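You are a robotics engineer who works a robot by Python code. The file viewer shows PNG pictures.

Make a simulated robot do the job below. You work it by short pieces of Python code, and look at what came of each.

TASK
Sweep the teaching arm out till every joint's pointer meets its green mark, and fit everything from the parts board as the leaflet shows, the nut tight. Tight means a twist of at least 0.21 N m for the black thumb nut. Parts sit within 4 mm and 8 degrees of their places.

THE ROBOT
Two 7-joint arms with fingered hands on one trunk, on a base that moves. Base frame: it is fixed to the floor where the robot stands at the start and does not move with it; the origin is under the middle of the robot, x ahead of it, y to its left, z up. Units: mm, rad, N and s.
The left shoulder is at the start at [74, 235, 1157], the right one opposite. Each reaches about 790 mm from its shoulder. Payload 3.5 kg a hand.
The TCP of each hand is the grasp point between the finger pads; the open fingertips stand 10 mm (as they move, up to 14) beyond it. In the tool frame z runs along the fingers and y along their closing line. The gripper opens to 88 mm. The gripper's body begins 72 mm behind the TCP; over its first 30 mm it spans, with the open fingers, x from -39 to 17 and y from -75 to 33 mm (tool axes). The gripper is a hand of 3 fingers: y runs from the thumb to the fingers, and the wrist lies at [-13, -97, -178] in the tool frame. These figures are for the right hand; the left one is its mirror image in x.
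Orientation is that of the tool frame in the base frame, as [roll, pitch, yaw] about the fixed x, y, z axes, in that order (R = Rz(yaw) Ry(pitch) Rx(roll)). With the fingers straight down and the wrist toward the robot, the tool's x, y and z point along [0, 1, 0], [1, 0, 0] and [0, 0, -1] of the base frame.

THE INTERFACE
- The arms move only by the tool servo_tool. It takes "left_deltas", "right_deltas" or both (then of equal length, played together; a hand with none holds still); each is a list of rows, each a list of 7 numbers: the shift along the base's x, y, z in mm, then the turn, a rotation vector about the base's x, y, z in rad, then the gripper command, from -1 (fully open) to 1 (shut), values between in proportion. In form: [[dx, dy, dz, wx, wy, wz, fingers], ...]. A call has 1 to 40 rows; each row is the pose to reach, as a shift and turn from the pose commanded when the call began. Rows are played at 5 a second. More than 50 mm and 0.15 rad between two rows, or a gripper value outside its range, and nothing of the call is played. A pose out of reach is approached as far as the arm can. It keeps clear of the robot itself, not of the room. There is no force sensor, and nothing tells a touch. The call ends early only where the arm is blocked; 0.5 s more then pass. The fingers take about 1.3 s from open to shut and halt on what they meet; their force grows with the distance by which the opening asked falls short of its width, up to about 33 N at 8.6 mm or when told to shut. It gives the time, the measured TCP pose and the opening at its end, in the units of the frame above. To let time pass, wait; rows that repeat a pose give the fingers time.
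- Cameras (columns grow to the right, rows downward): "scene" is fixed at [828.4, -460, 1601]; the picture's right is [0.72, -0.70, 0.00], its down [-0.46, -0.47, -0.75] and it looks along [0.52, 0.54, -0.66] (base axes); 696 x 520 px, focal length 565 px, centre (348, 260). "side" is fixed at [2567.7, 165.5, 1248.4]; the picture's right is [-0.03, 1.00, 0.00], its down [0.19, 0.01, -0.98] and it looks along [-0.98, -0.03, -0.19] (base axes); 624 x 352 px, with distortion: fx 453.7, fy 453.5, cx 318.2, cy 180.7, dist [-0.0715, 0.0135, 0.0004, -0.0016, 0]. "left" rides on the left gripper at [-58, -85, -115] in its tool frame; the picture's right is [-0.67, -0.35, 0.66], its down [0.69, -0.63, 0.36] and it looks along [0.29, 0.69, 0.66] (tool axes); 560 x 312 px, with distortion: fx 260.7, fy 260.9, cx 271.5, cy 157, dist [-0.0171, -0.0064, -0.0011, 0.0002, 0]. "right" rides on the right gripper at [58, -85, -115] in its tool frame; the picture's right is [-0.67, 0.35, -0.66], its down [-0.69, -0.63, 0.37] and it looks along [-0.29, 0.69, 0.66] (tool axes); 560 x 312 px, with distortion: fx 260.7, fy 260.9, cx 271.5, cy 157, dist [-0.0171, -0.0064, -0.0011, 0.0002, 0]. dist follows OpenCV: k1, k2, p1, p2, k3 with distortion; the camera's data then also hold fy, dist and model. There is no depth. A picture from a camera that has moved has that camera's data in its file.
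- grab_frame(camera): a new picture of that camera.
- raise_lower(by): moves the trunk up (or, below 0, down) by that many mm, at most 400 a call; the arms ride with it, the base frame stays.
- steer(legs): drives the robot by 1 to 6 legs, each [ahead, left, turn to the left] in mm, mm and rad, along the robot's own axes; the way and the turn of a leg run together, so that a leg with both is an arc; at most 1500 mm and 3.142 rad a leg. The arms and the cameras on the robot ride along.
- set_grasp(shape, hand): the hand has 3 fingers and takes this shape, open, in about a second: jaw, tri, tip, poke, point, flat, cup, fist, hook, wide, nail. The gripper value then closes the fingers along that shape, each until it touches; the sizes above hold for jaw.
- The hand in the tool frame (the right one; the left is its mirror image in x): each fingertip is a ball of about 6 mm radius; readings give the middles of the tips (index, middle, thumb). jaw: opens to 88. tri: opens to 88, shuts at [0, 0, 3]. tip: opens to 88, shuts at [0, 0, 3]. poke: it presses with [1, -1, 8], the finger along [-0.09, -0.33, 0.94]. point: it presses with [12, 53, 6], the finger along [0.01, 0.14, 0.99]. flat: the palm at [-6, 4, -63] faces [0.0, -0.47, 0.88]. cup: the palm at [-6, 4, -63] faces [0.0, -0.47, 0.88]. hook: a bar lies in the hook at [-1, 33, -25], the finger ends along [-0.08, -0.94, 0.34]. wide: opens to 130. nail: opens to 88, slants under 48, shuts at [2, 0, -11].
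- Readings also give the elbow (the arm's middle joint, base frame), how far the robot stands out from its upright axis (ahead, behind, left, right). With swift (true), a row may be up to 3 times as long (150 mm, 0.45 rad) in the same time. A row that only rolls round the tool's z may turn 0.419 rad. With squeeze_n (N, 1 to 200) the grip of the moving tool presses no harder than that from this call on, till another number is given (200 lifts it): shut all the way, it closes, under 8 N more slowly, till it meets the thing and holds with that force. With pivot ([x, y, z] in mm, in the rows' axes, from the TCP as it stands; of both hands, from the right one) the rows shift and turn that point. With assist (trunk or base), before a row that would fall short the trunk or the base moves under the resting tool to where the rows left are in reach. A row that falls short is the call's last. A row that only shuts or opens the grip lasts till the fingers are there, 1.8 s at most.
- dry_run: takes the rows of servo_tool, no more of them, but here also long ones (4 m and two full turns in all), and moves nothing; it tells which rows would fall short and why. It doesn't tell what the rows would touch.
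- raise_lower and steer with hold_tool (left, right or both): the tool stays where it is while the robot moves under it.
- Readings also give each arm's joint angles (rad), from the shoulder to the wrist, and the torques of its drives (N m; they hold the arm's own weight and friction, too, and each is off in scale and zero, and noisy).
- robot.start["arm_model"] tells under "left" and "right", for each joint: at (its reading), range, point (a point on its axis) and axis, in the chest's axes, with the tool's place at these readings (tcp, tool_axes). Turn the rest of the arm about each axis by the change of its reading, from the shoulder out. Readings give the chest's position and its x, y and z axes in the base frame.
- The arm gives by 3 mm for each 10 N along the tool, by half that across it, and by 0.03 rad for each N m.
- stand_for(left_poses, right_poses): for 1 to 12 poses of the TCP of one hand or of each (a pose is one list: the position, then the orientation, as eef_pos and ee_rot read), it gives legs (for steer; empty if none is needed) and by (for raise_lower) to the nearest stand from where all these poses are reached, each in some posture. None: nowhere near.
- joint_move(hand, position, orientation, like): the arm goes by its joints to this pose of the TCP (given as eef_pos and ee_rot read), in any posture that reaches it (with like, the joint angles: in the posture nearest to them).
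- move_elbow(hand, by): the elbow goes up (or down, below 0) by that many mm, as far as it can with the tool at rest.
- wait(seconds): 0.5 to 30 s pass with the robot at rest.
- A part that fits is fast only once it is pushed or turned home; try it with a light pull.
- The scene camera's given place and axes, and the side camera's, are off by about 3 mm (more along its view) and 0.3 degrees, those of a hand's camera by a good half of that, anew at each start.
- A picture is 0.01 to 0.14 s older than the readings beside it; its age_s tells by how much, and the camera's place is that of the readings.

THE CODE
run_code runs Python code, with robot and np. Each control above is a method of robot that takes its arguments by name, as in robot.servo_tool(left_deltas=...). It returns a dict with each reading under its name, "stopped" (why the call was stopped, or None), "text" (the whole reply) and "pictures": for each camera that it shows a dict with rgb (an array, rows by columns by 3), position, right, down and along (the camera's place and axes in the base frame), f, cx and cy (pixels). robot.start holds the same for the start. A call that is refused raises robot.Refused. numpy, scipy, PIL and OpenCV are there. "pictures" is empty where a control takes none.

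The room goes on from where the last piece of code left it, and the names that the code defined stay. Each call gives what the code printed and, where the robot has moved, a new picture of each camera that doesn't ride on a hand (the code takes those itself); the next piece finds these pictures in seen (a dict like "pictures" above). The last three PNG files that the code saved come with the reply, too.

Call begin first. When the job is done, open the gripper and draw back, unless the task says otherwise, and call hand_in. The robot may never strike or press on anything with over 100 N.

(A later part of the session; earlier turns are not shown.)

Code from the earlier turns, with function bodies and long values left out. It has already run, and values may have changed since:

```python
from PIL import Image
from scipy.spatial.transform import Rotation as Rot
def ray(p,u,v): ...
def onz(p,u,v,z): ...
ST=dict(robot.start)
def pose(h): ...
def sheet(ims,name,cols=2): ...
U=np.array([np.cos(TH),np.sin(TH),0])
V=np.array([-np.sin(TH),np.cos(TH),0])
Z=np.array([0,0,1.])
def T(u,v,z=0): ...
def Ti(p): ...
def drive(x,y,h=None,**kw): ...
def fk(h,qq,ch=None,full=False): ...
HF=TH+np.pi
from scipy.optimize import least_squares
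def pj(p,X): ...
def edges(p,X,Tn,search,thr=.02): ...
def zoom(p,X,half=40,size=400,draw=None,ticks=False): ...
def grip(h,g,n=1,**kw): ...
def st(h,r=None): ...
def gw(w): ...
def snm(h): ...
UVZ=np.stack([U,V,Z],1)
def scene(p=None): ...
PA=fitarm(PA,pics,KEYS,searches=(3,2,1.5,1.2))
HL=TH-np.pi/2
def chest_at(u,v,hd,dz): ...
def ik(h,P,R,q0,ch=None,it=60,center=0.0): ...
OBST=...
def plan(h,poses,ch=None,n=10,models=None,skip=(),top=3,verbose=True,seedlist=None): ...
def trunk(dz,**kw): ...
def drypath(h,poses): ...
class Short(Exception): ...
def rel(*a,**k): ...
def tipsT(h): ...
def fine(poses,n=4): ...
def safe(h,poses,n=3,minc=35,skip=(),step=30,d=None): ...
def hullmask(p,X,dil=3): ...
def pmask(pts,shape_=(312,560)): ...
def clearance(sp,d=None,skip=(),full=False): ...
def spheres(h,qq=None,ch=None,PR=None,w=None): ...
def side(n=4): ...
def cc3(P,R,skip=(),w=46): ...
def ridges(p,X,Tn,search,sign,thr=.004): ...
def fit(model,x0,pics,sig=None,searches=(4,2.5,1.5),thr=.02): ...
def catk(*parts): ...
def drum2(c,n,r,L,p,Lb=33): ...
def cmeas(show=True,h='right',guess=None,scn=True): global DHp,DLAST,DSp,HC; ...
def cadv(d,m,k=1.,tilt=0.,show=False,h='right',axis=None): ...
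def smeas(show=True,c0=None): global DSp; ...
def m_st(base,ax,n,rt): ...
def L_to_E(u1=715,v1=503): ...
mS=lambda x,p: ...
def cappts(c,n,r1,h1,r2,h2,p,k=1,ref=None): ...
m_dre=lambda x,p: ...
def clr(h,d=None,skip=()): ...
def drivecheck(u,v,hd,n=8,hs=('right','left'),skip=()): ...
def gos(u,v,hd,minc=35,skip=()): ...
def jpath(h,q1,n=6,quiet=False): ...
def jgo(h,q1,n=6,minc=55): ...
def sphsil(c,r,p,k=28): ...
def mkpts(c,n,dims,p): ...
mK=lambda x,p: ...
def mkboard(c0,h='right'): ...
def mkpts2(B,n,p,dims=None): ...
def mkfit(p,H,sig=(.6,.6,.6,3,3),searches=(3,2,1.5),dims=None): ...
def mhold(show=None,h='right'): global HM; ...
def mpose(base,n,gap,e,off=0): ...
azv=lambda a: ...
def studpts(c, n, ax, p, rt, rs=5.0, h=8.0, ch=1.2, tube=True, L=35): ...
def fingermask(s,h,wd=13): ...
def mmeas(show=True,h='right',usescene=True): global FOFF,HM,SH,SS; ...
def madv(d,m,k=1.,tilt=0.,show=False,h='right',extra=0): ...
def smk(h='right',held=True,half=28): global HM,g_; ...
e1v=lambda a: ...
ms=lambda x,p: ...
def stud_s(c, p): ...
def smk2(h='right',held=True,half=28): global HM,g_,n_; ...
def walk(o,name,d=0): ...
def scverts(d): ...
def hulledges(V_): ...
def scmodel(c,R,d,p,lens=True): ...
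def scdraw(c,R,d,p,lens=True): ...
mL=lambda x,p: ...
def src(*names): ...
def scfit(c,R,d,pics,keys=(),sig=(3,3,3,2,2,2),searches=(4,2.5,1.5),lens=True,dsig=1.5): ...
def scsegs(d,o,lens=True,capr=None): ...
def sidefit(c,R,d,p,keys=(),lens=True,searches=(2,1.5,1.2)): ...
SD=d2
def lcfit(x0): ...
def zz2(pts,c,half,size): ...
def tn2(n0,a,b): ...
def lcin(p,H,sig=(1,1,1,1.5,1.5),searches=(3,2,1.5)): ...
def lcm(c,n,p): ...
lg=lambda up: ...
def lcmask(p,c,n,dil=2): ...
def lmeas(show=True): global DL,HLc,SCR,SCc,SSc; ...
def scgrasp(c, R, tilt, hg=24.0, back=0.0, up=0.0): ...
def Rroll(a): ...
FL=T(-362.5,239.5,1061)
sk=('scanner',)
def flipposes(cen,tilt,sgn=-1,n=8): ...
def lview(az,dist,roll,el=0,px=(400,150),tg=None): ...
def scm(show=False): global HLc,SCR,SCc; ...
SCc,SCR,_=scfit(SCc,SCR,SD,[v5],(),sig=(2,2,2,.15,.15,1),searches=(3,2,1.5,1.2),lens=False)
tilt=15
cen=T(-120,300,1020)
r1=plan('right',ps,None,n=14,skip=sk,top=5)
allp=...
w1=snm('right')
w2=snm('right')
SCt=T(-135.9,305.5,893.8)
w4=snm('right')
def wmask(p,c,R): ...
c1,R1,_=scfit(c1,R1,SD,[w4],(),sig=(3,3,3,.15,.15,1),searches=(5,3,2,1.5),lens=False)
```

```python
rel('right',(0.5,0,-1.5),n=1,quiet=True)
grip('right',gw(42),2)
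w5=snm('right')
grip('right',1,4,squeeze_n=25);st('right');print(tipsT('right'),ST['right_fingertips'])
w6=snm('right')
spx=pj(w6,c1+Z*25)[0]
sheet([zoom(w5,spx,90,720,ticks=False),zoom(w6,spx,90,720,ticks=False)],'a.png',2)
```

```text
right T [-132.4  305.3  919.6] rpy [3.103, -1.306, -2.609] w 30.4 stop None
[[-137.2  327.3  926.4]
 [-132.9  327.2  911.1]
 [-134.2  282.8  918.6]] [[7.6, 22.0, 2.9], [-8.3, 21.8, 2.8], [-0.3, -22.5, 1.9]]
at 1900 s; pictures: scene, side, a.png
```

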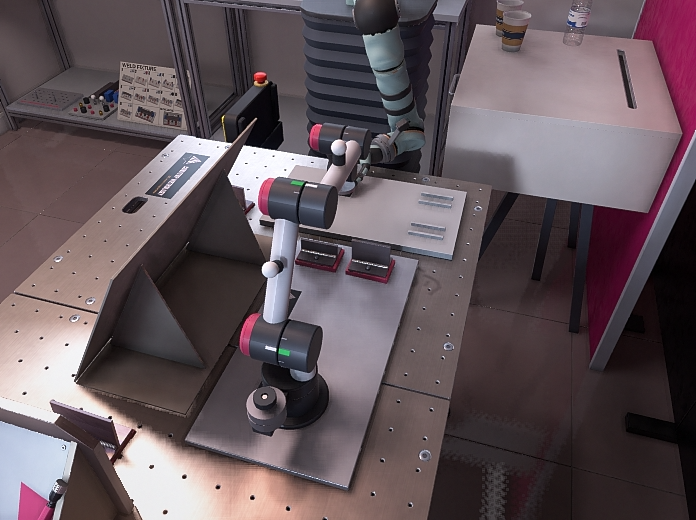

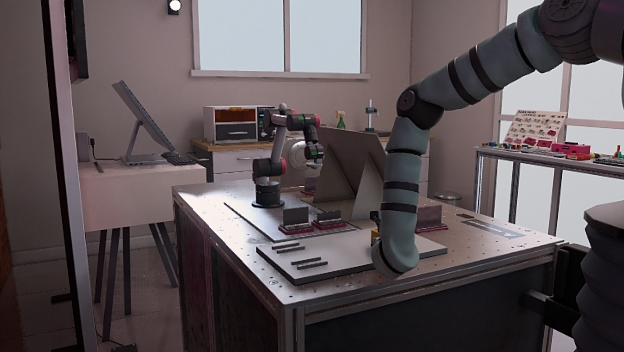

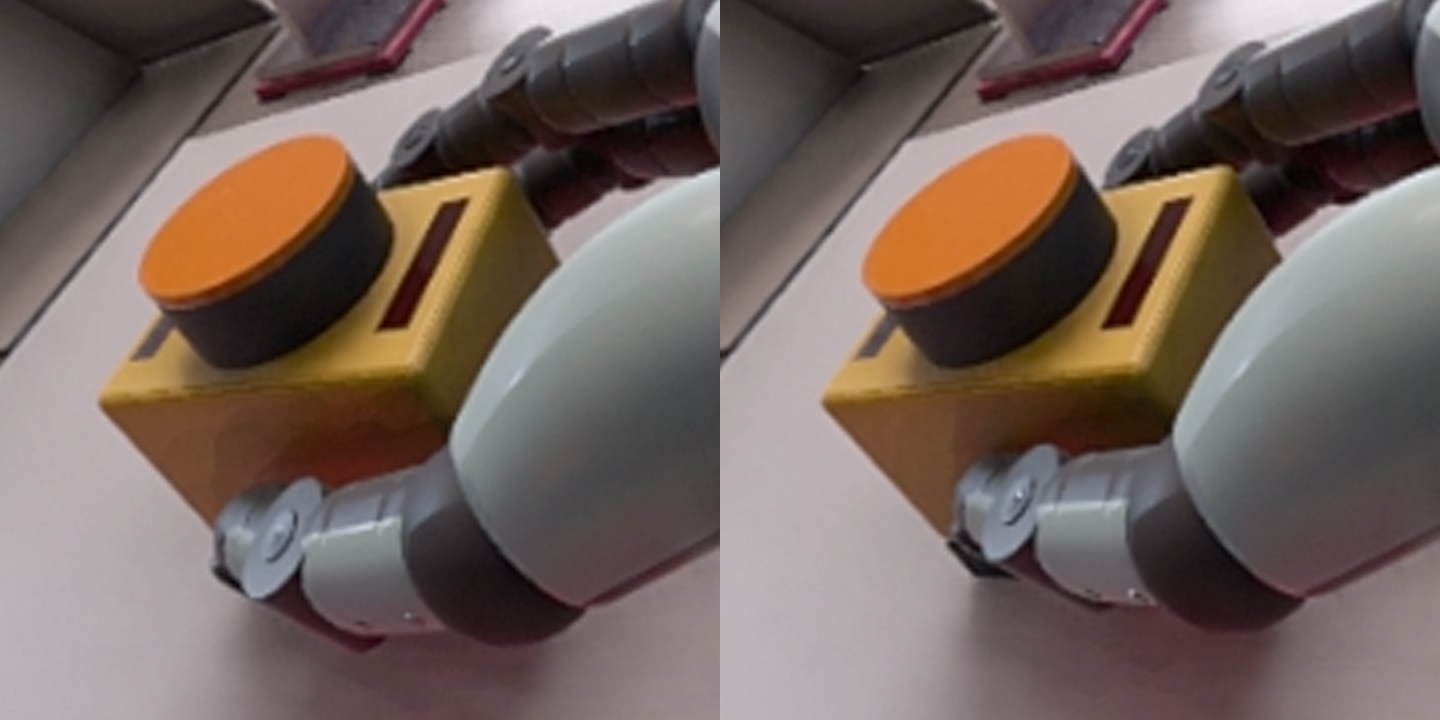

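```python
SM=pmask(zz2([(225,545),(228,490),(250,452),(295,448),(325,438),(350,452),(445,438),(455,390),(500,310),(560,250),(640,195),(720,160),(720,720),(330,720),(290,585),(245,560)],spx,90,720))
def scall(c,R,p,d=None,inner=False):
    d=d or SD;f_=scmodel(c,R,d,p,False);X,_=f_(c,R,d);n=R[:,2];cc=c+n*42.0
    o=R.T@(p['position']-c);m=lcmask(p,cc,n,2);uv=pj(p,X).round().astype(int);H_,W_=m.shape
    keep=~m[np.clip(uv[:,1],0,H_-1),np.clip(uv[:,0],0,W_-1)]|(o[2]<d['H'])
    Xc,_=lcm(cc,n,p);keepc=np.ones(len(Xc),bool)
    if o[2]<d['H']:
        mb=hullmask(p,c+scverts(d)@R.T,1);uv=pj(p,Xc).round().astype(int);keepc=~mb[np.clip(uv[:,1],0,H_-1),np.clip(uv[:,0],0,W_-1)]
    def f(c,R):
        X,Tn=f_(c,R,d);Xc,Tc=lcm(c+R[:,2]*42.0,R[:,2],p);return np.r_[X[keep],Xc[keepc]],np.r_[Tn[keep],Tc[keepc]]
    return f
def posefit(mk,c,R,pics,sig=(2,2,2,1,1,1),searches=(3,2,1.5,1.2),thr=.02):
    y=np.zeros(6);sg=np.array(sig,float)
    dec=lambda y:(c+UVZ@y[:3],Rot.from_rotvec(UVZ@y[3:6]/30).as_matrix()@R)
    for se in searches:
        fs=[mk(*dec(y),p) for p in pics];E=[edges(p,*f(*dec(y))[:2],se,thr) for p,f in zip(pics,fs)]
        def res(y): return np.concatenate([(((pj(p,f(*dec(y))[0])-e)*n).sum(1))[ok] for p,f,(e,n,ok) in zip(pics,fs,E)])
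        def res2(y):
            r=res(y);return np.r_[np.sign(r)*.6*np.sqrt(np.log1p((r/.6)**2)),.5*y/sg]
        y=least_squares(res2,y,x_scale=np.minimum(sg,1)).x
    r=res(y);fit.info='n=%d med=%.2f'%(len(r),np.median(abs(r)));return dec(y)
def rv(R,R0=None): return np.degrees(Rot.from_matrix(R@(UVZ if R0 is None else R0).T).as_rotvec()@UVZ).round(1).tolist()
w6['mask']=SM
c6,R6=posefit(scall,c1,R1,[w6],sig=(3,3,3,.02,.02,1));print(Ti(c6),rv(R6),fit.info)
c7,R7=posefit(scall,c6,R6,[w6],sig=(3,3,3,2,2,2));print('free',Ti(c7),rv(R7),fit.info)
HS0=(w6['R'].T@(c6-w6['P']),w6['R'].T@R6);HSf=(w6['R'].T@(c7-w6['P']),w6['R'].T@R7);HS=HSf
def shold(show=None,sig=(1.5,1.5,1.5,2,2,2)):
    global HS
    p=snm('right');p['mask']=SM;c,R=posefit(scall,p['P']+p['R']@HS[0],p['R']@HS[1],[p],sig=sig);HS=(p['R'].T@(c-p['P']),p['R'].T@R)
    print('hold',HS[0].round(1).tolist(),'rot in tool',np.degrees(Rot.from_matrix(HS[1]@HSf[1].T).as_rotvec()).round(1).tolist(),fit.info,'w',ST['right_grip_width'],'at',Ti(c))
    if show: sheet([zoom(p,spx,90,720,scall(c,R,p)(c,R)[0])],show,1)
    return p,c,R
OBST.pop('scanner',None)
sheet([zoom(w6,spx,90,720,scall(c7,R7,w6)(c7,R7)[0])],'b.png',1)
rel('right',(0,0,25),n=5);p,c,R=shold('a.png')
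```

```text
[-134.1  307.3  893.7] [0.1, -0.4, 1.0] n=137 med=0.16
free [-134.2  307.4  893.7] [0.2, -0.3, 1.1] n=137 med=0.15
right T [-132.3  307.   944.5] rpy [3.11, -1.304, -2.615] w 30.2 stop None
hold [-24.9, 1.8, 7.8] rot in tool [-0.4, 0.3, -0.4] n=136 med=0.14 w 30.2 at [-133.3  307.9  918.9]
at 1901 s; pictures: scene, side, b.png, a.png
```

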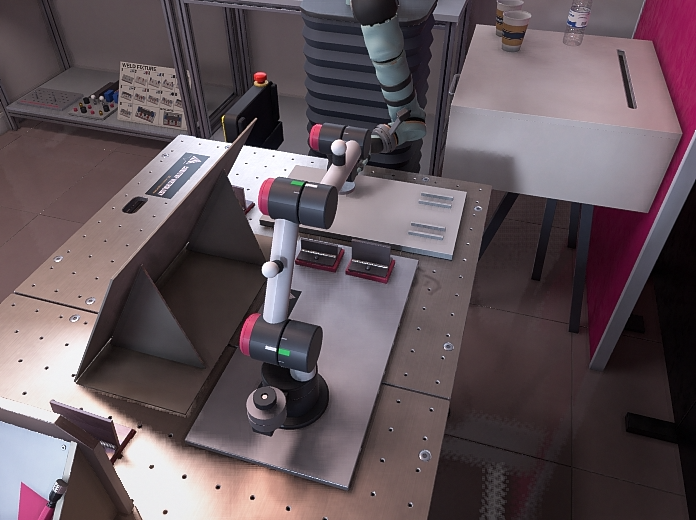

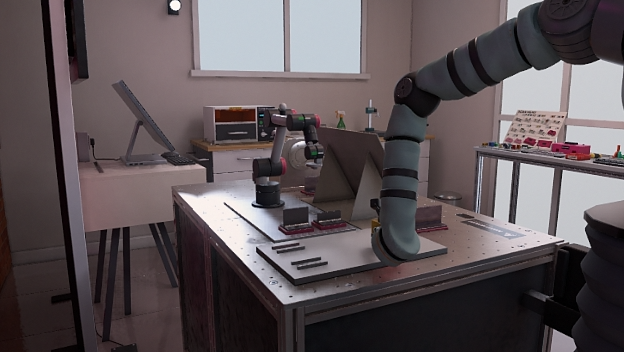

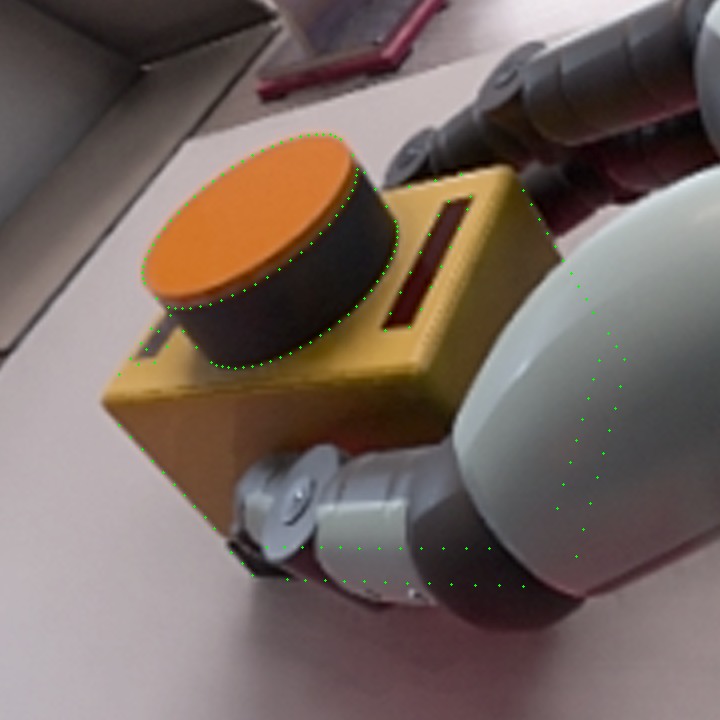

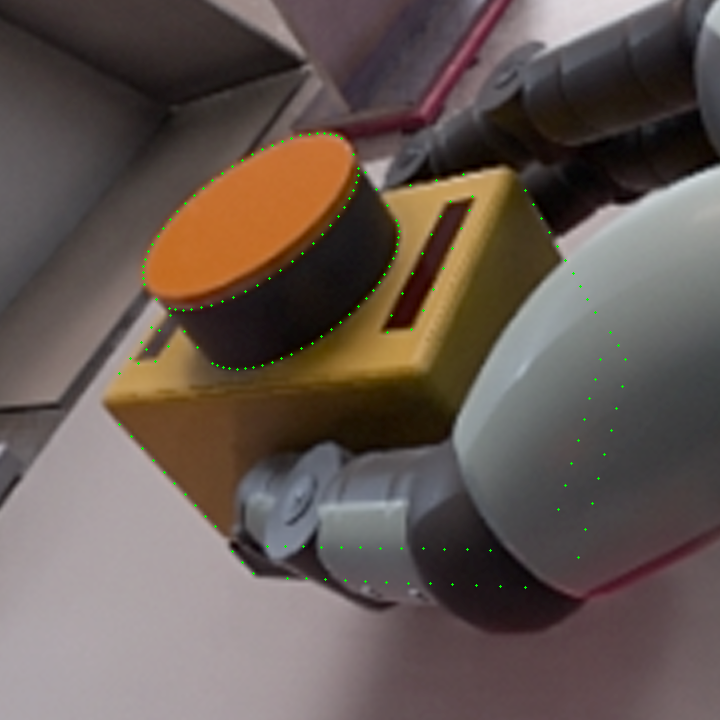

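```python
cen=T(-140,300,1030)
allp=[scgrasp(cen-Z*24,UVZ,tilt)]+flipposes(cen,tilt)[1:]
print(drypath('right',allp))
safe('right',allp[:1],n=2,minc=20,step=15);shold()
safe('right',allp[1:5],n=1,minc=30);shold()
safe('right',allp[5:],n=1,minc=30);p,c,R=shold('a.png')
Image.fromarray(p['rgb']).resize((1120,624),Image.LANCZOS).save('b.png')
```

```text
right hand would fall short: row 9 (row 9: joint 6, 7 at its end (1 is at the shoulder); short by 1.0 mm and 1.414 rad; another posture of the arm reaches the last pose; with assist the robot looks for a place from which the rows are in reach)
   [-135.0, 302.0, 988.0] (78, 'board', 'body') elb [-20.0, 293.0, 1290.0] mg 0.63
   [-139.0, 300.0, 1031.0] (121, 'board', 'body') elb [-29.0, 303.0, 1329.0] mg 0.56
[0.628, 1.47, -1.777, 1.799, 1.772, -2.304, -0.92]
hold [-24.9, 1.9, 8.2] rot in tool [-0.8, 0.4, -0.3] n=136 med=0.17 w 30.1 at [-140.3  301.5 1005.3]
   [-134.0, 299.0, 1030.0] (113, 'board', 'tip') elb [-35.0, 323.0, 1358.0] mg 0.56
   [-139.0, 302.0, 1029.0] (104, 'board', 'finger') elb [-41.0, 350.0, 1387.0] mg 0.44
   [-138.0, 300.0, 1032.0] (96, 'board', 'knuckle') elb [-40.0, 367.0, 1402.0] mg 0.35
   [-136.0, 301.0, 1029.0] (87, 'board', 'knuckle') elb [-43.0, 377.0, 1402.0] mg 0.34
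[0.272, 1.794, -1.672, 2.175, 0.372, -1.52, 0.218]
hold [-24.7, 1.3, 8.0] rot in tool [0.0, 0.4, 0.2] n=135 med=0.18 w 30.1 at [-137.4  275.  1028.6]
   [-137.0, 301.0, 1029.0] (85, 'board', 'knuckle') elb [-43.0, 379.0, 1383.0] mg 0.38
   [-137.0, 302.0, 1031.0] (88, 'board', 'knuckle') elb [-42.0, 392.0, 1351.0] mg 0.49
   [-138.0, 300.0, 1027.0] (69, 'board', 'cam') elb [-40.0, 403.0, 1315.0] mg 0.59
   [-137.0, 300.0, 1031.0] (34, 'board', 'cam') elb [-29.0, 435.0, 1274.0] mg 0.34
[-0.3, 1.368, -1.173, 1.749, 0.091, -2.524, 2.058]
hold [-24.6, 1.5, 7.6] rot in tool [-0.0, 0.3, -0.7] n=137 med=0.19 w 30.0 at [-138.6  298.5 1056.8]
at 1912 s; pictures: scene, side, a.png, b.png
```

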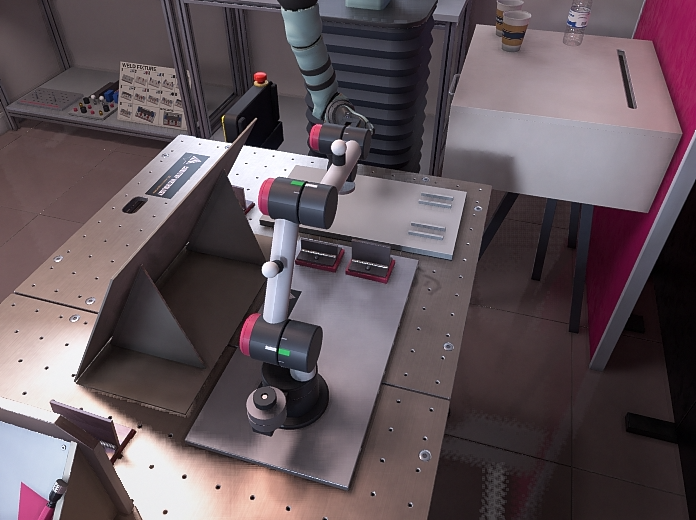

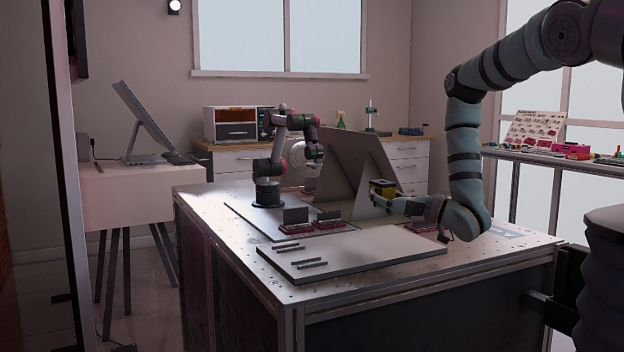

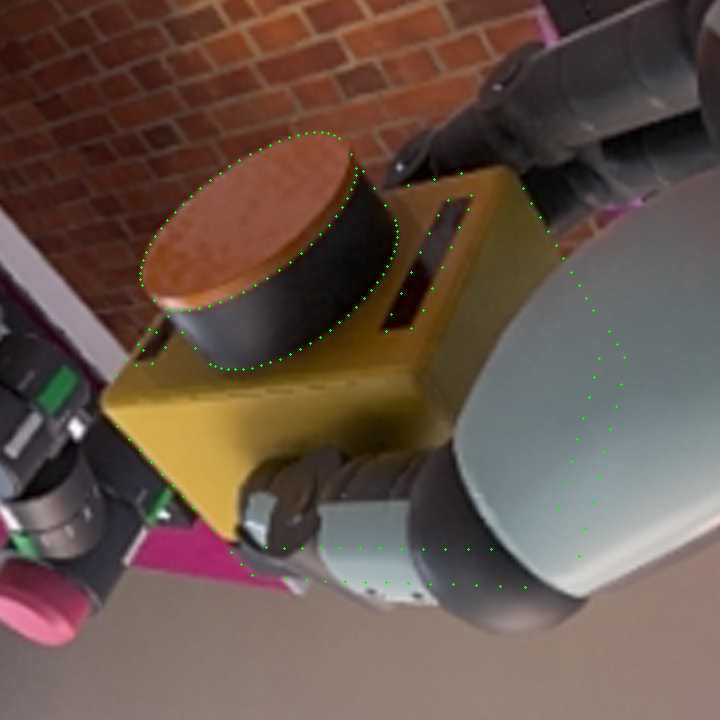

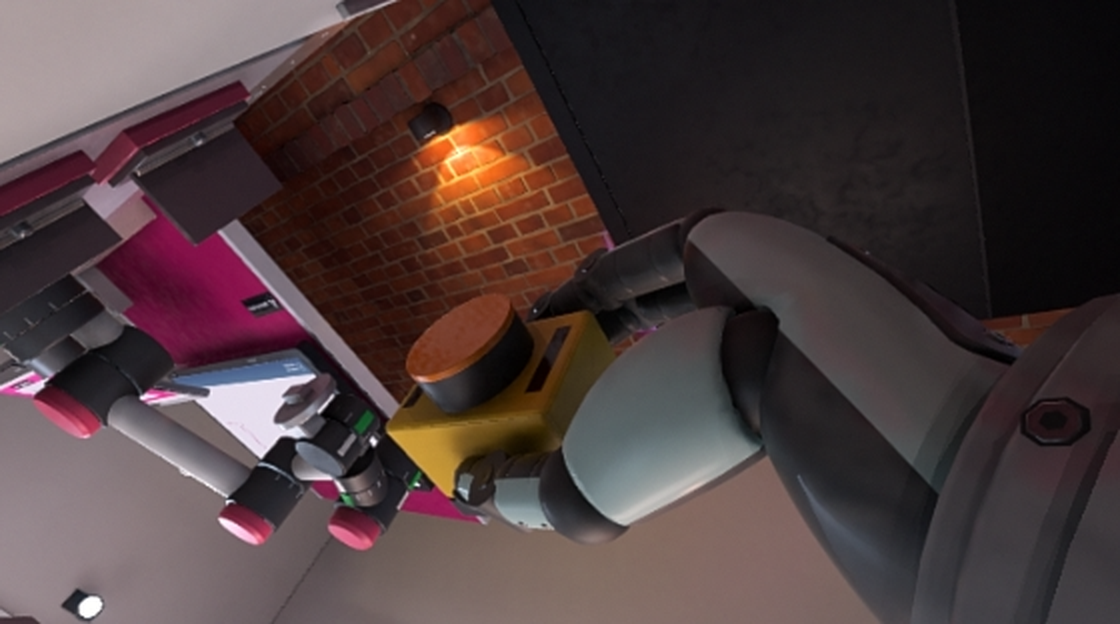

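```python
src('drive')
r=rel('right',(0,0,90),step=15);shold()
print(r['text'])
```

```text
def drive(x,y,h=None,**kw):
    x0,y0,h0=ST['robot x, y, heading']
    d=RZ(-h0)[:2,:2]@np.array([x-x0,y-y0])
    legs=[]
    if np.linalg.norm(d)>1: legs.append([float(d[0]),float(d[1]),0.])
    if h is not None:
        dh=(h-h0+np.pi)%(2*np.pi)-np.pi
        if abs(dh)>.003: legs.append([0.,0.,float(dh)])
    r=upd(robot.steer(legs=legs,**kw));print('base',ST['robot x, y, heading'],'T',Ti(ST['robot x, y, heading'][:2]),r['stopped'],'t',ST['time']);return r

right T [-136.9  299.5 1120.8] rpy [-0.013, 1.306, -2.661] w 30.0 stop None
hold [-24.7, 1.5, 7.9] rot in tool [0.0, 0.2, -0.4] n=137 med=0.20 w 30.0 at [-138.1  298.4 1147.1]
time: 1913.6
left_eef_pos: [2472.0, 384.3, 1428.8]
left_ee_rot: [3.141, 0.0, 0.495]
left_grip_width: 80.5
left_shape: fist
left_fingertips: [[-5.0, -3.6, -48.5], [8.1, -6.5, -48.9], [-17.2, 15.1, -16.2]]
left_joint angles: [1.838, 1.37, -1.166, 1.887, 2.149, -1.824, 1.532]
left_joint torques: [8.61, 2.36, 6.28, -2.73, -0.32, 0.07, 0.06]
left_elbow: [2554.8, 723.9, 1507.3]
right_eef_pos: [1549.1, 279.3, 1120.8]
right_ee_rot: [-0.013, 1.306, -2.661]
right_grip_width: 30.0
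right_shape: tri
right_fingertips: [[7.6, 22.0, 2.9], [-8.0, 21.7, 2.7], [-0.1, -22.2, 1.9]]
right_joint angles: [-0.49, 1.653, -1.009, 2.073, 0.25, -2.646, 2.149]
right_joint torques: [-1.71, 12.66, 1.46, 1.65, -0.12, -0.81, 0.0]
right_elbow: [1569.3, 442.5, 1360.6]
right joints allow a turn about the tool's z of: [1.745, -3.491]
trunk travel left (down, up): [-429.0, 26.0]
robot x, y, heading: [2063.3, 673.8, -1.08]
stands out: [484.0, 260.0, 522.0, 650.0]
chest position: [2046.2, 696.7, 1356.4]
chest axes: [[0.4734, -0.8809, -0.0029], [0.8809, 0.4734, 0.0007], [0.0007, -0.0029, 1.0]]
at 1914 s; pictures: scene, side
```

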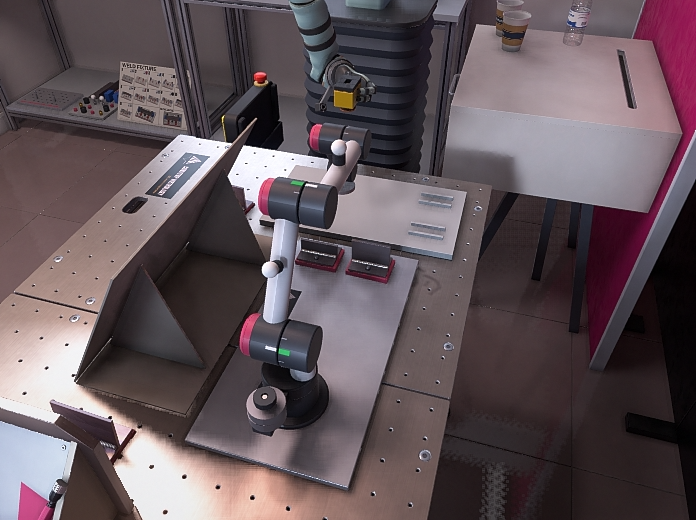

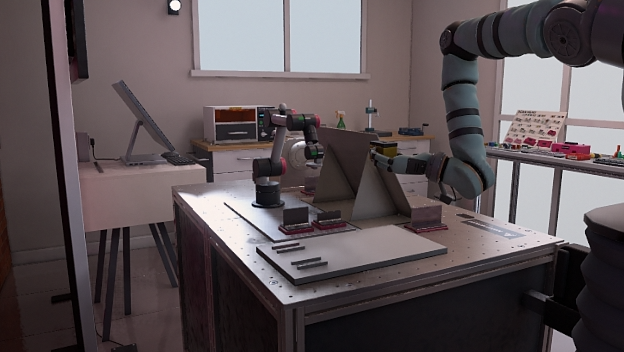

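```python
s=scene();sd=side();p,c,R=shold()
sheet([zoom(s,c,25,600),zoom(sd,c,25,600),zoom(p,FL,50,600)],'a.png',3)
for uv in ((595,368),(592,300),(610,375)): print(uv,Ti(onz(s,*uv,0)).round())
for uv in ((690,190),): 
    o,d_=ray(s,*uv);print([Ti(o+d_*t).round().tolist() for t in (1400,1600,1800)])
for uv in ((70,20),(70,300)): 
    o,d_=ray(sd,*uv);print([Ti(o+d_*t).round().tolist() for t in (400,600,800,1000)])
qq=np.array(ST['right_joint angles']);P,R=pose('right')
for u_,v_,hd in ((470,402,HL-.3),(430,400,HL-.6),(380,398,HL-.95),(310,400,HF+.3-2*np.pi)):
    ch=chest_at(u_,v_,hd,208);qq,e=ik('right',P,R,qq,ch,center=.05);print(qq.round(2),round(e,3),'elb',Ti(fk('right',qq,ch,True)[2][3]).round(),clearance(spheres('right',qq,ch),PA))
    ql=np.array(ST['left_joint angles']);print('   left',Ti(fk('left',ql,ch)[0]).round(),'elb',Ti(fk('left',ql,ch,True)[2][3]).round())
```

```text
hold [-24.6, 1.5, 7.9] rot in tool [0.0, 0.3, -0.5] n=137 med=0.17 w 30.0 at [-138.2  298.3 1147.1]
(595, 368) [ 313. -471.    0.]
(592, 300) [ 660. -465.    0.]
(610, 375) [ 296. -521.    0.]
[[36.0, -403.0, 924.0], [201.0, -459.0, 826.0], [366.0, -516.0, 729.0]]
[[309.0, -296.0, 1305.0], [111.0, -301.0, 1334.0], [-87.0, -306.0, 1362.0], [-284.0, -312.0, 1391.0]]
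[[337.0, -313.0, 1095.0], [152.0, -327.0, 1018.0], [-32.0, -341.0, 942.0], [-216.0, -355.0, 865.0]]
[ 0.   1.6 -1.2  2.2 -0.1 -2.4  1.6] 0.0 elb [ -66.  503. 1332.] (119, 'board', 'cam')
   left [ 542. -134. 1362.] elb [ 833.   31. 1476.]
[ 0.5  1.4 -1.3  2.2 -0.4 -2.   1.1] 0.0 elb [ -75.  586. 1270.] (119, 'board', 'cam')
   left [ 340. -134. 1362.] elb [ 667.  -62. 1476.]
[ 0.8  1.  -1.5  2.1 -0.5 -1.8  0.8] 0.0 elb [ -64.  635. 1210.] (119, 'board', 'cam')
   left [ 113.  -73. 1362.] elb [ 445. -117. 1476.]
[ 0.9  0.6 -1.6  2.  -0.6 -1.7  0.6] 0.0 elb [ -57.  654. 1170.] (119, 'board', 'cam')
   left [ -92.   38. 1362.] elb [ 209. -109. 1476.]
at 1914 s; pictures: a.png
```

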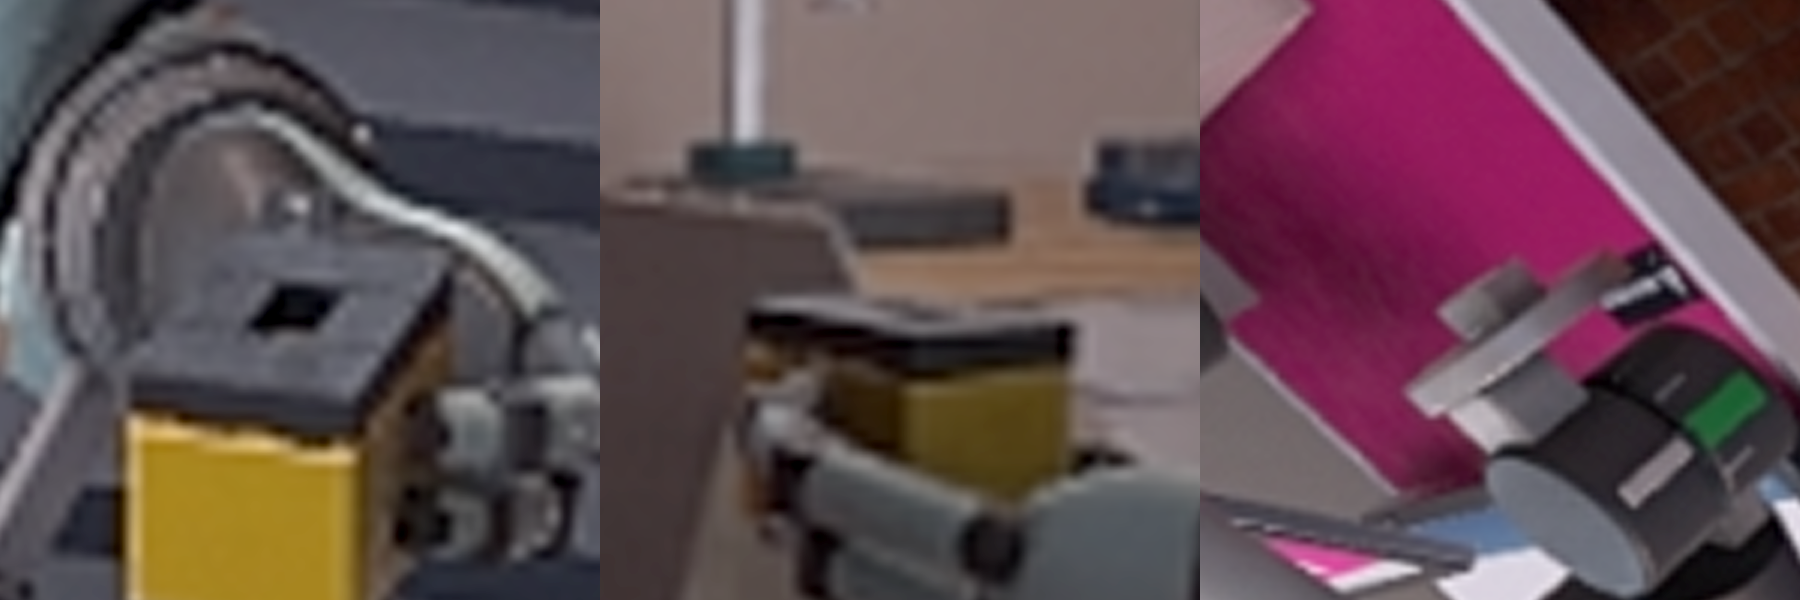

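```python
for u_,v_,hd in ((470,402,HL-.3),(430,400,HL-.6)):
    r=drive(*T(u_,v_)[:2],hd,hold_tool='right');st('right');c_=clr('right');print(ST['right_joint angles'],Ti(ST['right_elbow']),c_,clr('left'));shold()
    if r['stopped'] or c_[0]<50: raise Short('stop')
```

```text
base [2031.4, 654.2, -1.369] T [465.6 399.9   0. ] None t 1917.4
right T [-137.6  298.4 1119.9] rpy [-0.012, 1.309, -2.664] w 30.0 stop None
[0.136, 1.545, -1.311, 2.115, -0.141, -2.271, 1.536] [ -63.4  522.9 1324.2] (120, 'board', 'cam') (588, 'pendant', 'arm')
hold [-24.6, 1.4, 7.8] rot in tool [-0.1, 0.1, -0.3] n=137 med=0.20 w 30.0 at [-138.5  297.3 1146.2]
base [2002.1, 638.2, -1.676] T [432.2 399.7   0. ] None t 1921.3
right T [-138.1  298.3 1122. ] rpy [-0.014, 1.308, -2.664] w 30.0 stop None
[0.557, 1.281, -1.489, 2.063, -0.333, -1.995, 1.147] [ -59.1  588.4 1281.3] (123, 'board', 'cam') (588, 'pendant', 'arm')
hold [-24.5, 1.4, 7.9] rot in tool [-0.1, 0.2, -0.3] n=137 med=0.20 w 30.0 at [-139.6  297.1 1147.7]
at 1921 s; pictures: scene, side
```

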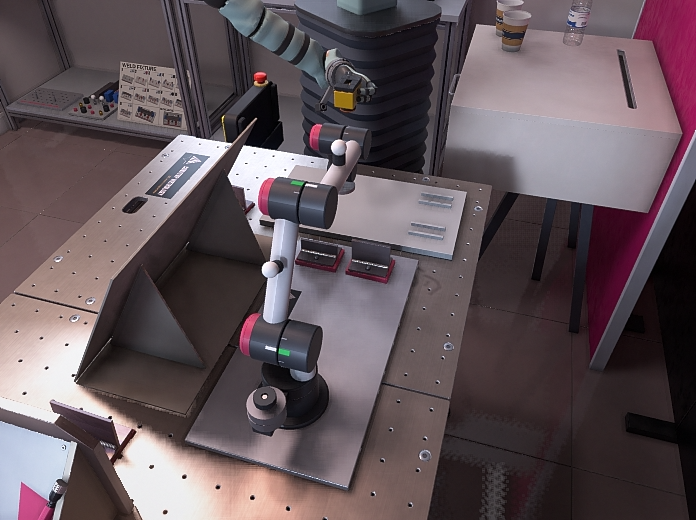

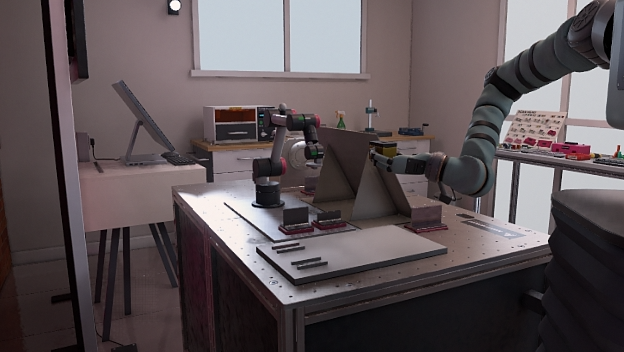

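```python
for u_,v_,hd in ((405,400,HL-.95),(405,400,HF+.3),(315,400,HF+.3)):
    r=drive(*T(u_,v_)[:2],hd,hold_tool='right');st('right');c_=clr('right');print(ST['right_joint angles'],Ti(ST['right_elbow']),c_,clr('left'));shold()
    if r['stopped'] or c_[0]<50: raise Short('stop')
print(ST['chest position'],ST['trunk travel left (down, up)'])
```

```text
base [1975.8, 626.0, -2.025] T [403.3 401.5   0. ] None t 1925.4
right T [-138.1  297.9 1122.1] rpy [-0.022, 1.309, -2.674] w 30.0 stop None
[0.853, 0.923, -1.607, 1.892, -0.422, -1.738, 0.935] [ -27.6  625.9 1245.4] (120, 'board', 'cam') (585, 'pendant', 'arm')
hold [-24.5, 1.4, 7.9] rot in tool [-0.1, 0.1, -0.4] n=137 med=0.18 w 30.0 at [-138.9  296.5 1147.8]
base [1977.3, 623.0, -2.344] T [403.2 398.1   0. ] None t 1929.0
right T [-137.6  298.8 1120.8] rpy [-0.037, 1.311, -2.685] w 28.9 stop None
[1.054, 0.592, -1.686, 1.625, -0.508, -1.463, 0.906] [  33.4  636.4 1242.4] (123, 'board', 'cam') (505, 'wr', 'knuckle')
hold [-24.6, 1.5, 7.9] rot in tool [-0.2, 0.4, -0.9] n=137 med=0.19 w 28.9 at [-138.8  297.  1147.5]
base [1905.8, 584.8, -2.348] T [322.1 398.6   0. ] None t 1931.5
right T [-135.7  297.4 1121.3] rpy [-0.029, 1.309, -2.678] w 28.9 stop None
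[0.935, 0.557, -1.667, 1.852, -0.478, -1.663, 0.75] [ -33.3  646.9 1209.3] (124, 'board', 'cam') (441, 'wr', 'knuckle')
hold [-24.4, 1.2, 7.9] rot in tool [-0.3, 0.3, -0.5] n=138 med=0.18 w 28.9 at [-136.8  295.8 1147.8]
[1919.9, 603.6, 1357.3] [-431.0, 24.0]
at 1932 s; pictures: scene, side
```

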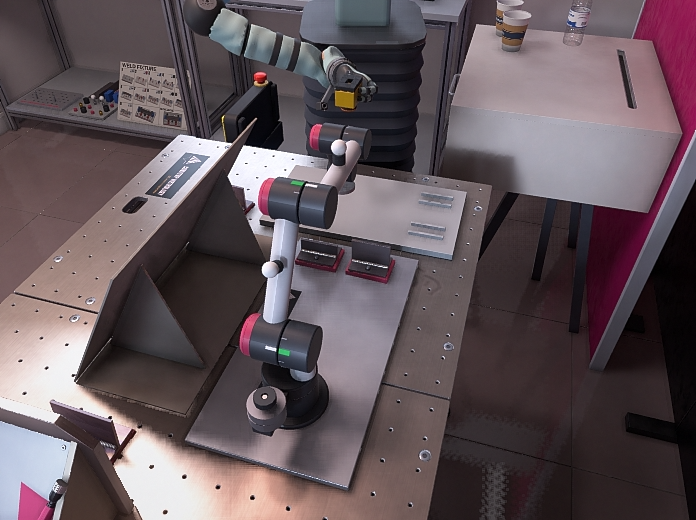

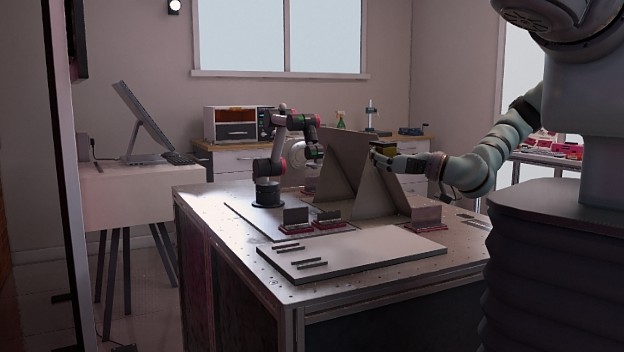

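```python
trunk(140,hold_tool='right');st('right');print(ST['right_joint angles'],Ti(ST['right_elbow']),clr('right'),clr('left'));shold()
def sgoal(c,R): 
    Rt=R@HS[1].T;return c-Rt@HS[0],Rt
RS=Rroll(180)
ins=fine([pose('right'),sgoal(T(-200,260,1065),RS),sgoal(FL+U*75-Z*14,RS),sgoal(FL-Z*14,RS),sgoal(FL,RS)],3)
plan('right',ins,None,seedlist=[np.array(ST['right_joint angles'])]);print(drypath('right',ins[1:]))
ql=np.array(ST['left_joint angles']);print(ql)
for az,dist in ((-50,230),(-60,230),(-70,230),(-80,230),(-60,200),(-70,200)):
    for roll in (45,90,120):
        ps=lview(az,dist,roll,el=-3);r=plan('left',[ps],None,n=2,verbose=False)
        if r: 
            r.sort(key=lambda t:abs(t[2]-ql).max()-2*min(t[0],.4));print(az,dist,roll,'mg %.2f'%r[0][0],r[0][1],'tcp',Ti(ps[0]).round().tolist(),np.round(r[0][2],2).tolist())
```

```text
trunk 140.79999999999995 None
right T [-136.4  297.5 1121.8] rpy [-0.029, 1.309, -2.678] w 28.9 stop None
[1.028, 0.639, -1.573, 2.068, -0.337, -1.691, 0.604] [ -58.  653. 1170.] (125, 'board', 'cam') (400, 'wr', 'knuckle')
hold [-24.4, 1.3, 7.9] rot in tool [-0.3, 0.3, -0.5] n=137 med=0.22 w 28.9 at [-137.7  296.3 1147.8]
  margin 0.46 (17, 'board', 'cam') [0.96, 0.64, -1.51, 2.05, -0.4, -1.61, 0.54] -> [1.09, 0.23, -1.49, 0.68, -1.05, -0.93, 1.26] elbowT [ -46.  661. 1153.]
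every row is in reach
[ 1.9  1.4 -1.2  1.9  2.2 -1.8  1.6]
-50 230 90 mg 0.74 (102, 'j6', 'knuckle') tcp [-290.0, 178.0, 1120.0] [1.09, 0.51, -1.05, 0.78, -0.33, 1.1, -0.64]
-50 230 120 mg 0.75 (115, 'fl', 'knuckle') tcp [-266.0, 199.0, 1103.0] [0.82, 0.35, -0.46, 0.97, -1.2, 1.11, -0.8]
-60 230 120 mg 0.37 (113, 'j6', 'knuckle') tcp [-275.0, 183.0, 1103.0] [1.08, 0.29, -0.55, 0.41, -1.18, 1.6, -1.2]
at 1933 s; pictures: scene, side
```

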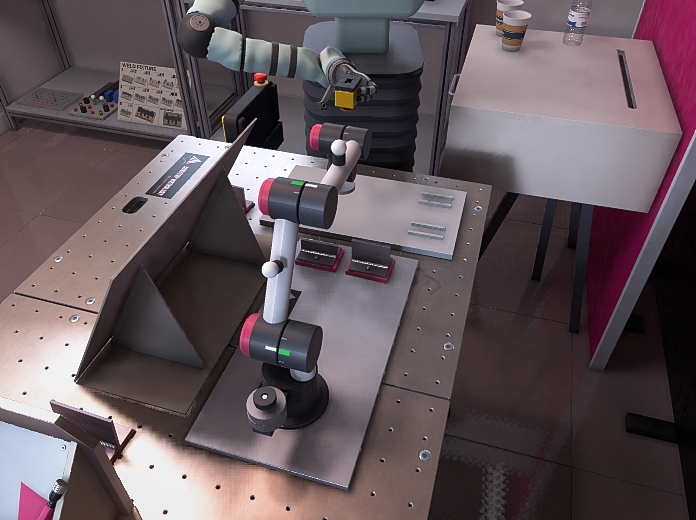

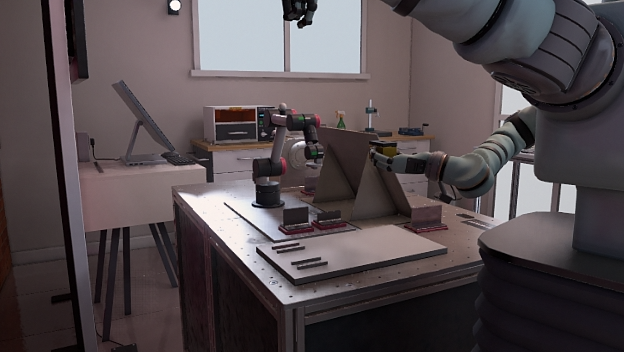

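```python
def armdist(ql,qr):
    a=spheres('left',ql);b=spheres('right',qr,w=30);P,R=fk('right',qr);b.append((P,45,'scanner'))
    A_=np.array([s[0] for s in a]);B_=np.array([s[0] for s in b]);D_=np.linalg.norm(A_[:,None]-B_[None],axis=2)-np.array([s[1] for s in a])[:,None]-np.array([s[1] for s in b])[None]
    i,j=np.unravel_index(D_.argmin(),D_.shape);return round(D_.min()),a[i][2],b[j][2]
LV=lview(-52,230,90,el=0)
LV0=(LV[0]+U*130-V*130+Z*90,LV[1])
rl=plan('left',fine([LV0,LV],4),None,n=10,top=4)
qr=np.array(ST['right_joint angles']);qri,_=ik('right',*sgoal(FL,RS),[1.09,0.23,-1.49,0.68,-1.05,-0.93,1.26])
for r in rl[:3]:
    print(np.round(r[2],2),armdist(r[3],qr),armdist(r[3],qri),min(armdist(ql+(r[2]-ql)*t,qr) for t in np.linspace(0,1,11)));jpath('left',r[2],8,True)
jpath('left',rl[0][2],8)
```

```text
margin 0.68 (100, 'j6', 'knuckle') [0.85, 1.07, -0.74, 1.39, -0.52, 1.12, -0.3] -> [1.09, 0.46, -0.89, 0.72, -0.62, 1.16, -0.52] elbowT [ 249. -109. 1218.]
  margin 0.69 (100, 'j6', 'knuckle') [1.34, 1.23, -1.6, 1.4, 0.18, 1.2, -0.81] -> [1.28, 0.54, -1.53, 0.72, 0.11, 1.18, -0.79] elbowT [ 230. -112. 1319.]
  margin 0.67 (100, 'j6', 'knuckle') [0.66, 0.61, 0.0, 1.37, -1.48, 1.5, 0.03] -> [0.97, 0.27, -0.25, 0.71, -1.41, 1.35, -0.36] elbowT [ 220.  -38. 1115.]
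  margin 0.33 (100, 'j6', 'knuckle') [0.86, 0.06, 0.78, 1.39, 2.25, -2.4, -1.67] -> [1.05, -0.05, 0.73, 0.72, 1.71, -1.8, -2.54] elbowT [ 134.   90. 1105.]
[ 0.8  1.1 -0.7  1.4 -0.5  1.1 -0.3] (88, 'knuckle', 'scanner') (81, 'knuckle', 'body') (199, 'knuckle', 'scanner')
joint path clearance (235, 'wr', 'tip')
[ 1.3  1.2 -1.6  1.4  0.2  1.2 -0.8] (88, 'knuckle', 'scanner') (81, 'knuckle', 'body') (199, 'knuckle', 'scanner')
joint path clearance (218, 'wr', 'tip')
[ 0.7  0.6  0.   1.4 -1.5  1.5  0. ] (88, 'knuckle', 'scanner') (81, 'knuckle', 'body') (199, 'knuckle', 'scanner')
joint path clearance (249, 'wr', 'tip')
  tcp [ -40.   52. 1362.] elb [ 272.  -95. 1441.] (368, 'wr', 'tip')
  tcp [-107.   48. 1366.] elb [ 257.  -99. 1420.] (324, 'wr', 'tip')
  tcp [-166.   38. 1378.] elb [ 245. -103. 1397.] (303, 'wr', 'tip')
  tcp [-208.   27. 1390.] elb [ 235. -107. 1370.] (300, 'wr', 'tip')
  tcp [-231.   21. 1394.] elb [ 230. -110. 1342.] (297, 'wr', 'tip')
  tcp [-237.   22. 1382.] elb [ 228. -112. 1311.] (283, 'wr', 'tip')
  tcp [-227.   30. 1347.] elb [ 231. -112. 1280.] (256, 'wr', 'tip')
  tcp [-203.   41. 1290.] elb [ 238. -111. 1249.] (235, 'wr', 'tip')
  tcp [-164.   48. 1215.] elb [ 249. -109. 1218.] (249, 'wr', 'tip')
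joint path clearance (235, 'wr', 'tip')
at 1933 s; pictures: none, as the robot has not moved
```

```python
jgo('left',rl[1][2],n=8,minc=100)
safe('left',[LV],n=4,minc=60)
print(armdist(np.array(ST['left_joint angles']),np.array(ST['right_joint angles'])))
pl=snm('left')
Image.fromarray(pl['rgb']).resize((1120,624),Image.LANCZOS).save('b.png')
sheet([zoom(pl,FL+Z*10,50,900,ticks=True)],'a.png',1)
```

```text
joint path clearance (215, 'wr', 'tip')
left T [-166.7   48.  1216.3] rpy [1.041, -1.503, -0.947] w 80.5 stop None
[1.337, 1.234, -1.6, 1.417, 0.183, 1.189, -0.81] (258, 'table', 'cam')
   [-195.0, 82.0, 1193.0] (226, 'rails1', 'cam') elb [199.0, -96.0, 1303.0] mg 0.99
   [-233.0, 113.0, 1172.0] (194, 'rails1', 'cam') elb [163.0, -66.0, 1282.0] mg 1.01
   [-263.0, 145.0, 1147.0] (149, 'j6', 'knuckle') elb [133.0, -35.0, 1259.0] mg 0.99
   [-292.0, 178.0, 1123.0] (104, 'j6', 'knuckle') elb [101.0, 13.0, 1238.0] mg 0.74
[1.302, 0.569, -1.59, 0.777, 0.19, 1.168, -0.831]
(85, 'knuckle', 'scanner')
at 1947 s; pictures: scene, side, b.png, a.png
```

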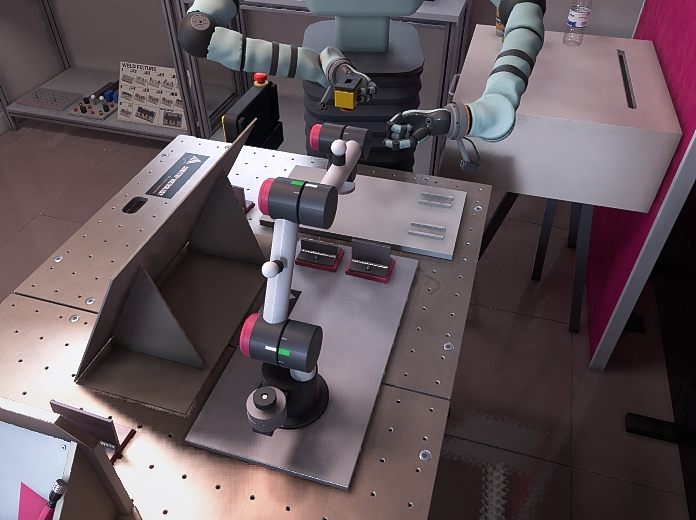

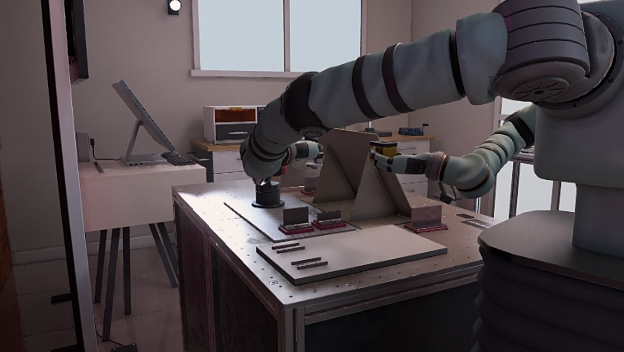

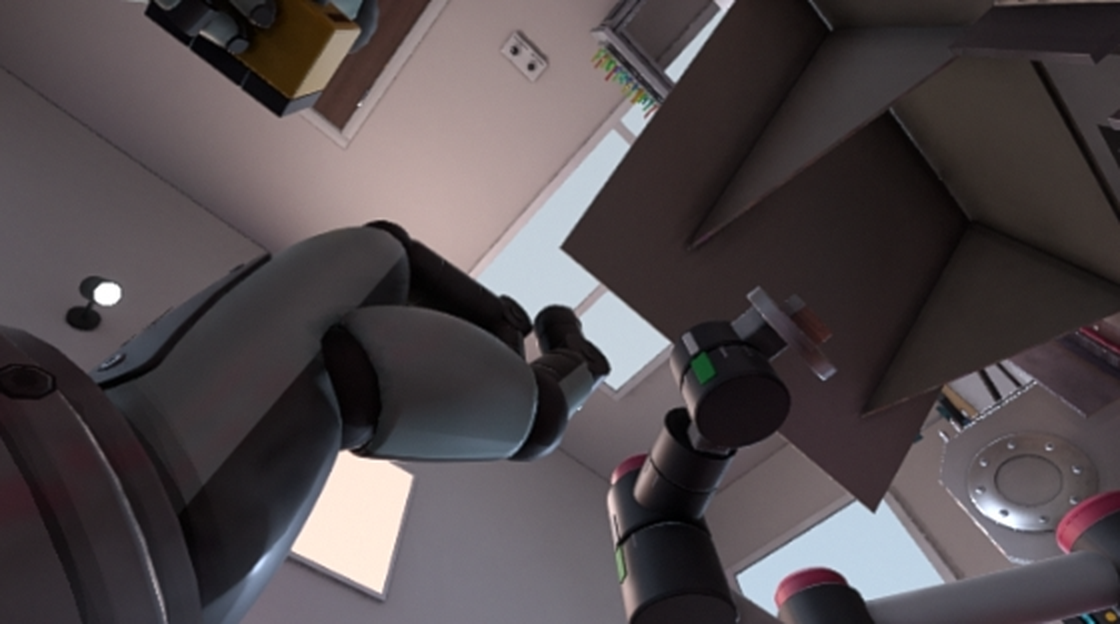

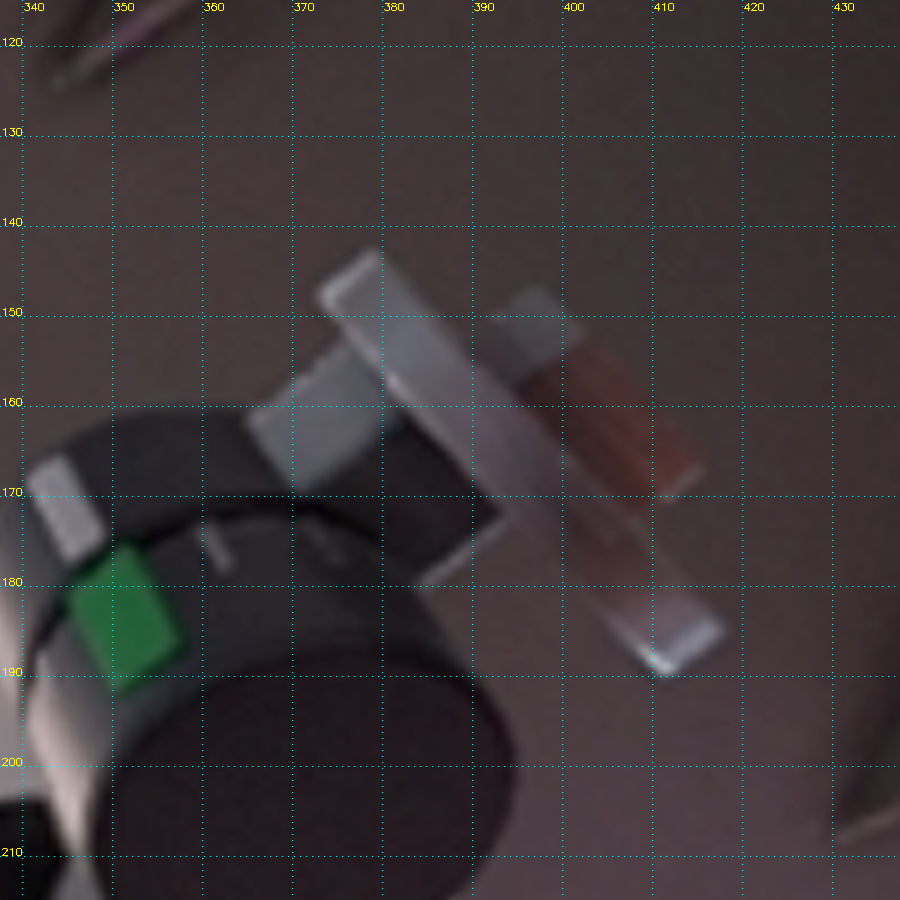

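```python
ql=np.array(ST['left_joint angles'])
path=[sgoal(T(-150,296,1058),RS),sgoal(FL+U*130+V*15-Z*12,RS),sgoal(FL+U*80-Z*12,RS)]
qq=np.array(ST['right_joint angles']);ds=[]
for P,R in fine([pose('right')]+path+[sgoal(FL-Z*12,RS),sgoal(FL,RS)],3):
    qq,e=ik('right',P,R,qq);ds.append(armdist(ql,qq))
print(min(ds))
if min(ds)[0]<35: raise Short('hands')
safe('right',path[:2],n=2,minc=15,step=15);f1=snm('right');f1['mask']=SM
safe('right',path[2:],n=2,minc=12,step=15);f2,c,R=shold()
pl=snm('left')
sheet([zoom(f1,FL,50,700),zoom(f2,FL,60,700)],'a.png',2)
Image.fromarray(pl['rgb']).resize((1120,624),Image.LANCZOS).save('b.png')
```

```text
(60, 'knuckle', 'scanner')
   [-144.0, 298.0, 1077.0] (77, 'board', 'cam') elb [-50.0, 651.0, 1155.0] mg 0.59
   [-148.0, 296.0, 1032.0] (30, 'board', 'cam') elb [-36.0, 642.0, 1131.0] mg 0.76
   [-190.0, 277.0, 1029.0] (24, 'board', 'cam') elb [-45.0, 620.0, 1147.0] mg 0.88
   [-231.0, 255.0, 1023.0] (20, 'board', 'cam') elb [-44.0, 599.0, 1149.0] mg 0.83
[1.037, 0.429, -1.674, 1.396, -0.583, -1.407, 0.953]
   [-255.0, 249.0, 1023.0] (20, 'board', 'cam') elb [-47.0, 582.0, 1155.0] mg 0.79
   [-282.0, 241.0, 1024.0] (20, 'board', 'cam') elb [-45.0, 567.0, 1161.0] mg 0.75
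[1.096, 0.346, -1.695, 1.129, -0.639, -1.276, 1.079]
hold [-24.0, 1.3, 7.9] rot in tool [0.2, 0.2, -1.0] n=137 med=0.20 w 28.0 at [-284.   239.9 1049.7]
at 1954 s; pictures: scene, side, a.png, b.png
```

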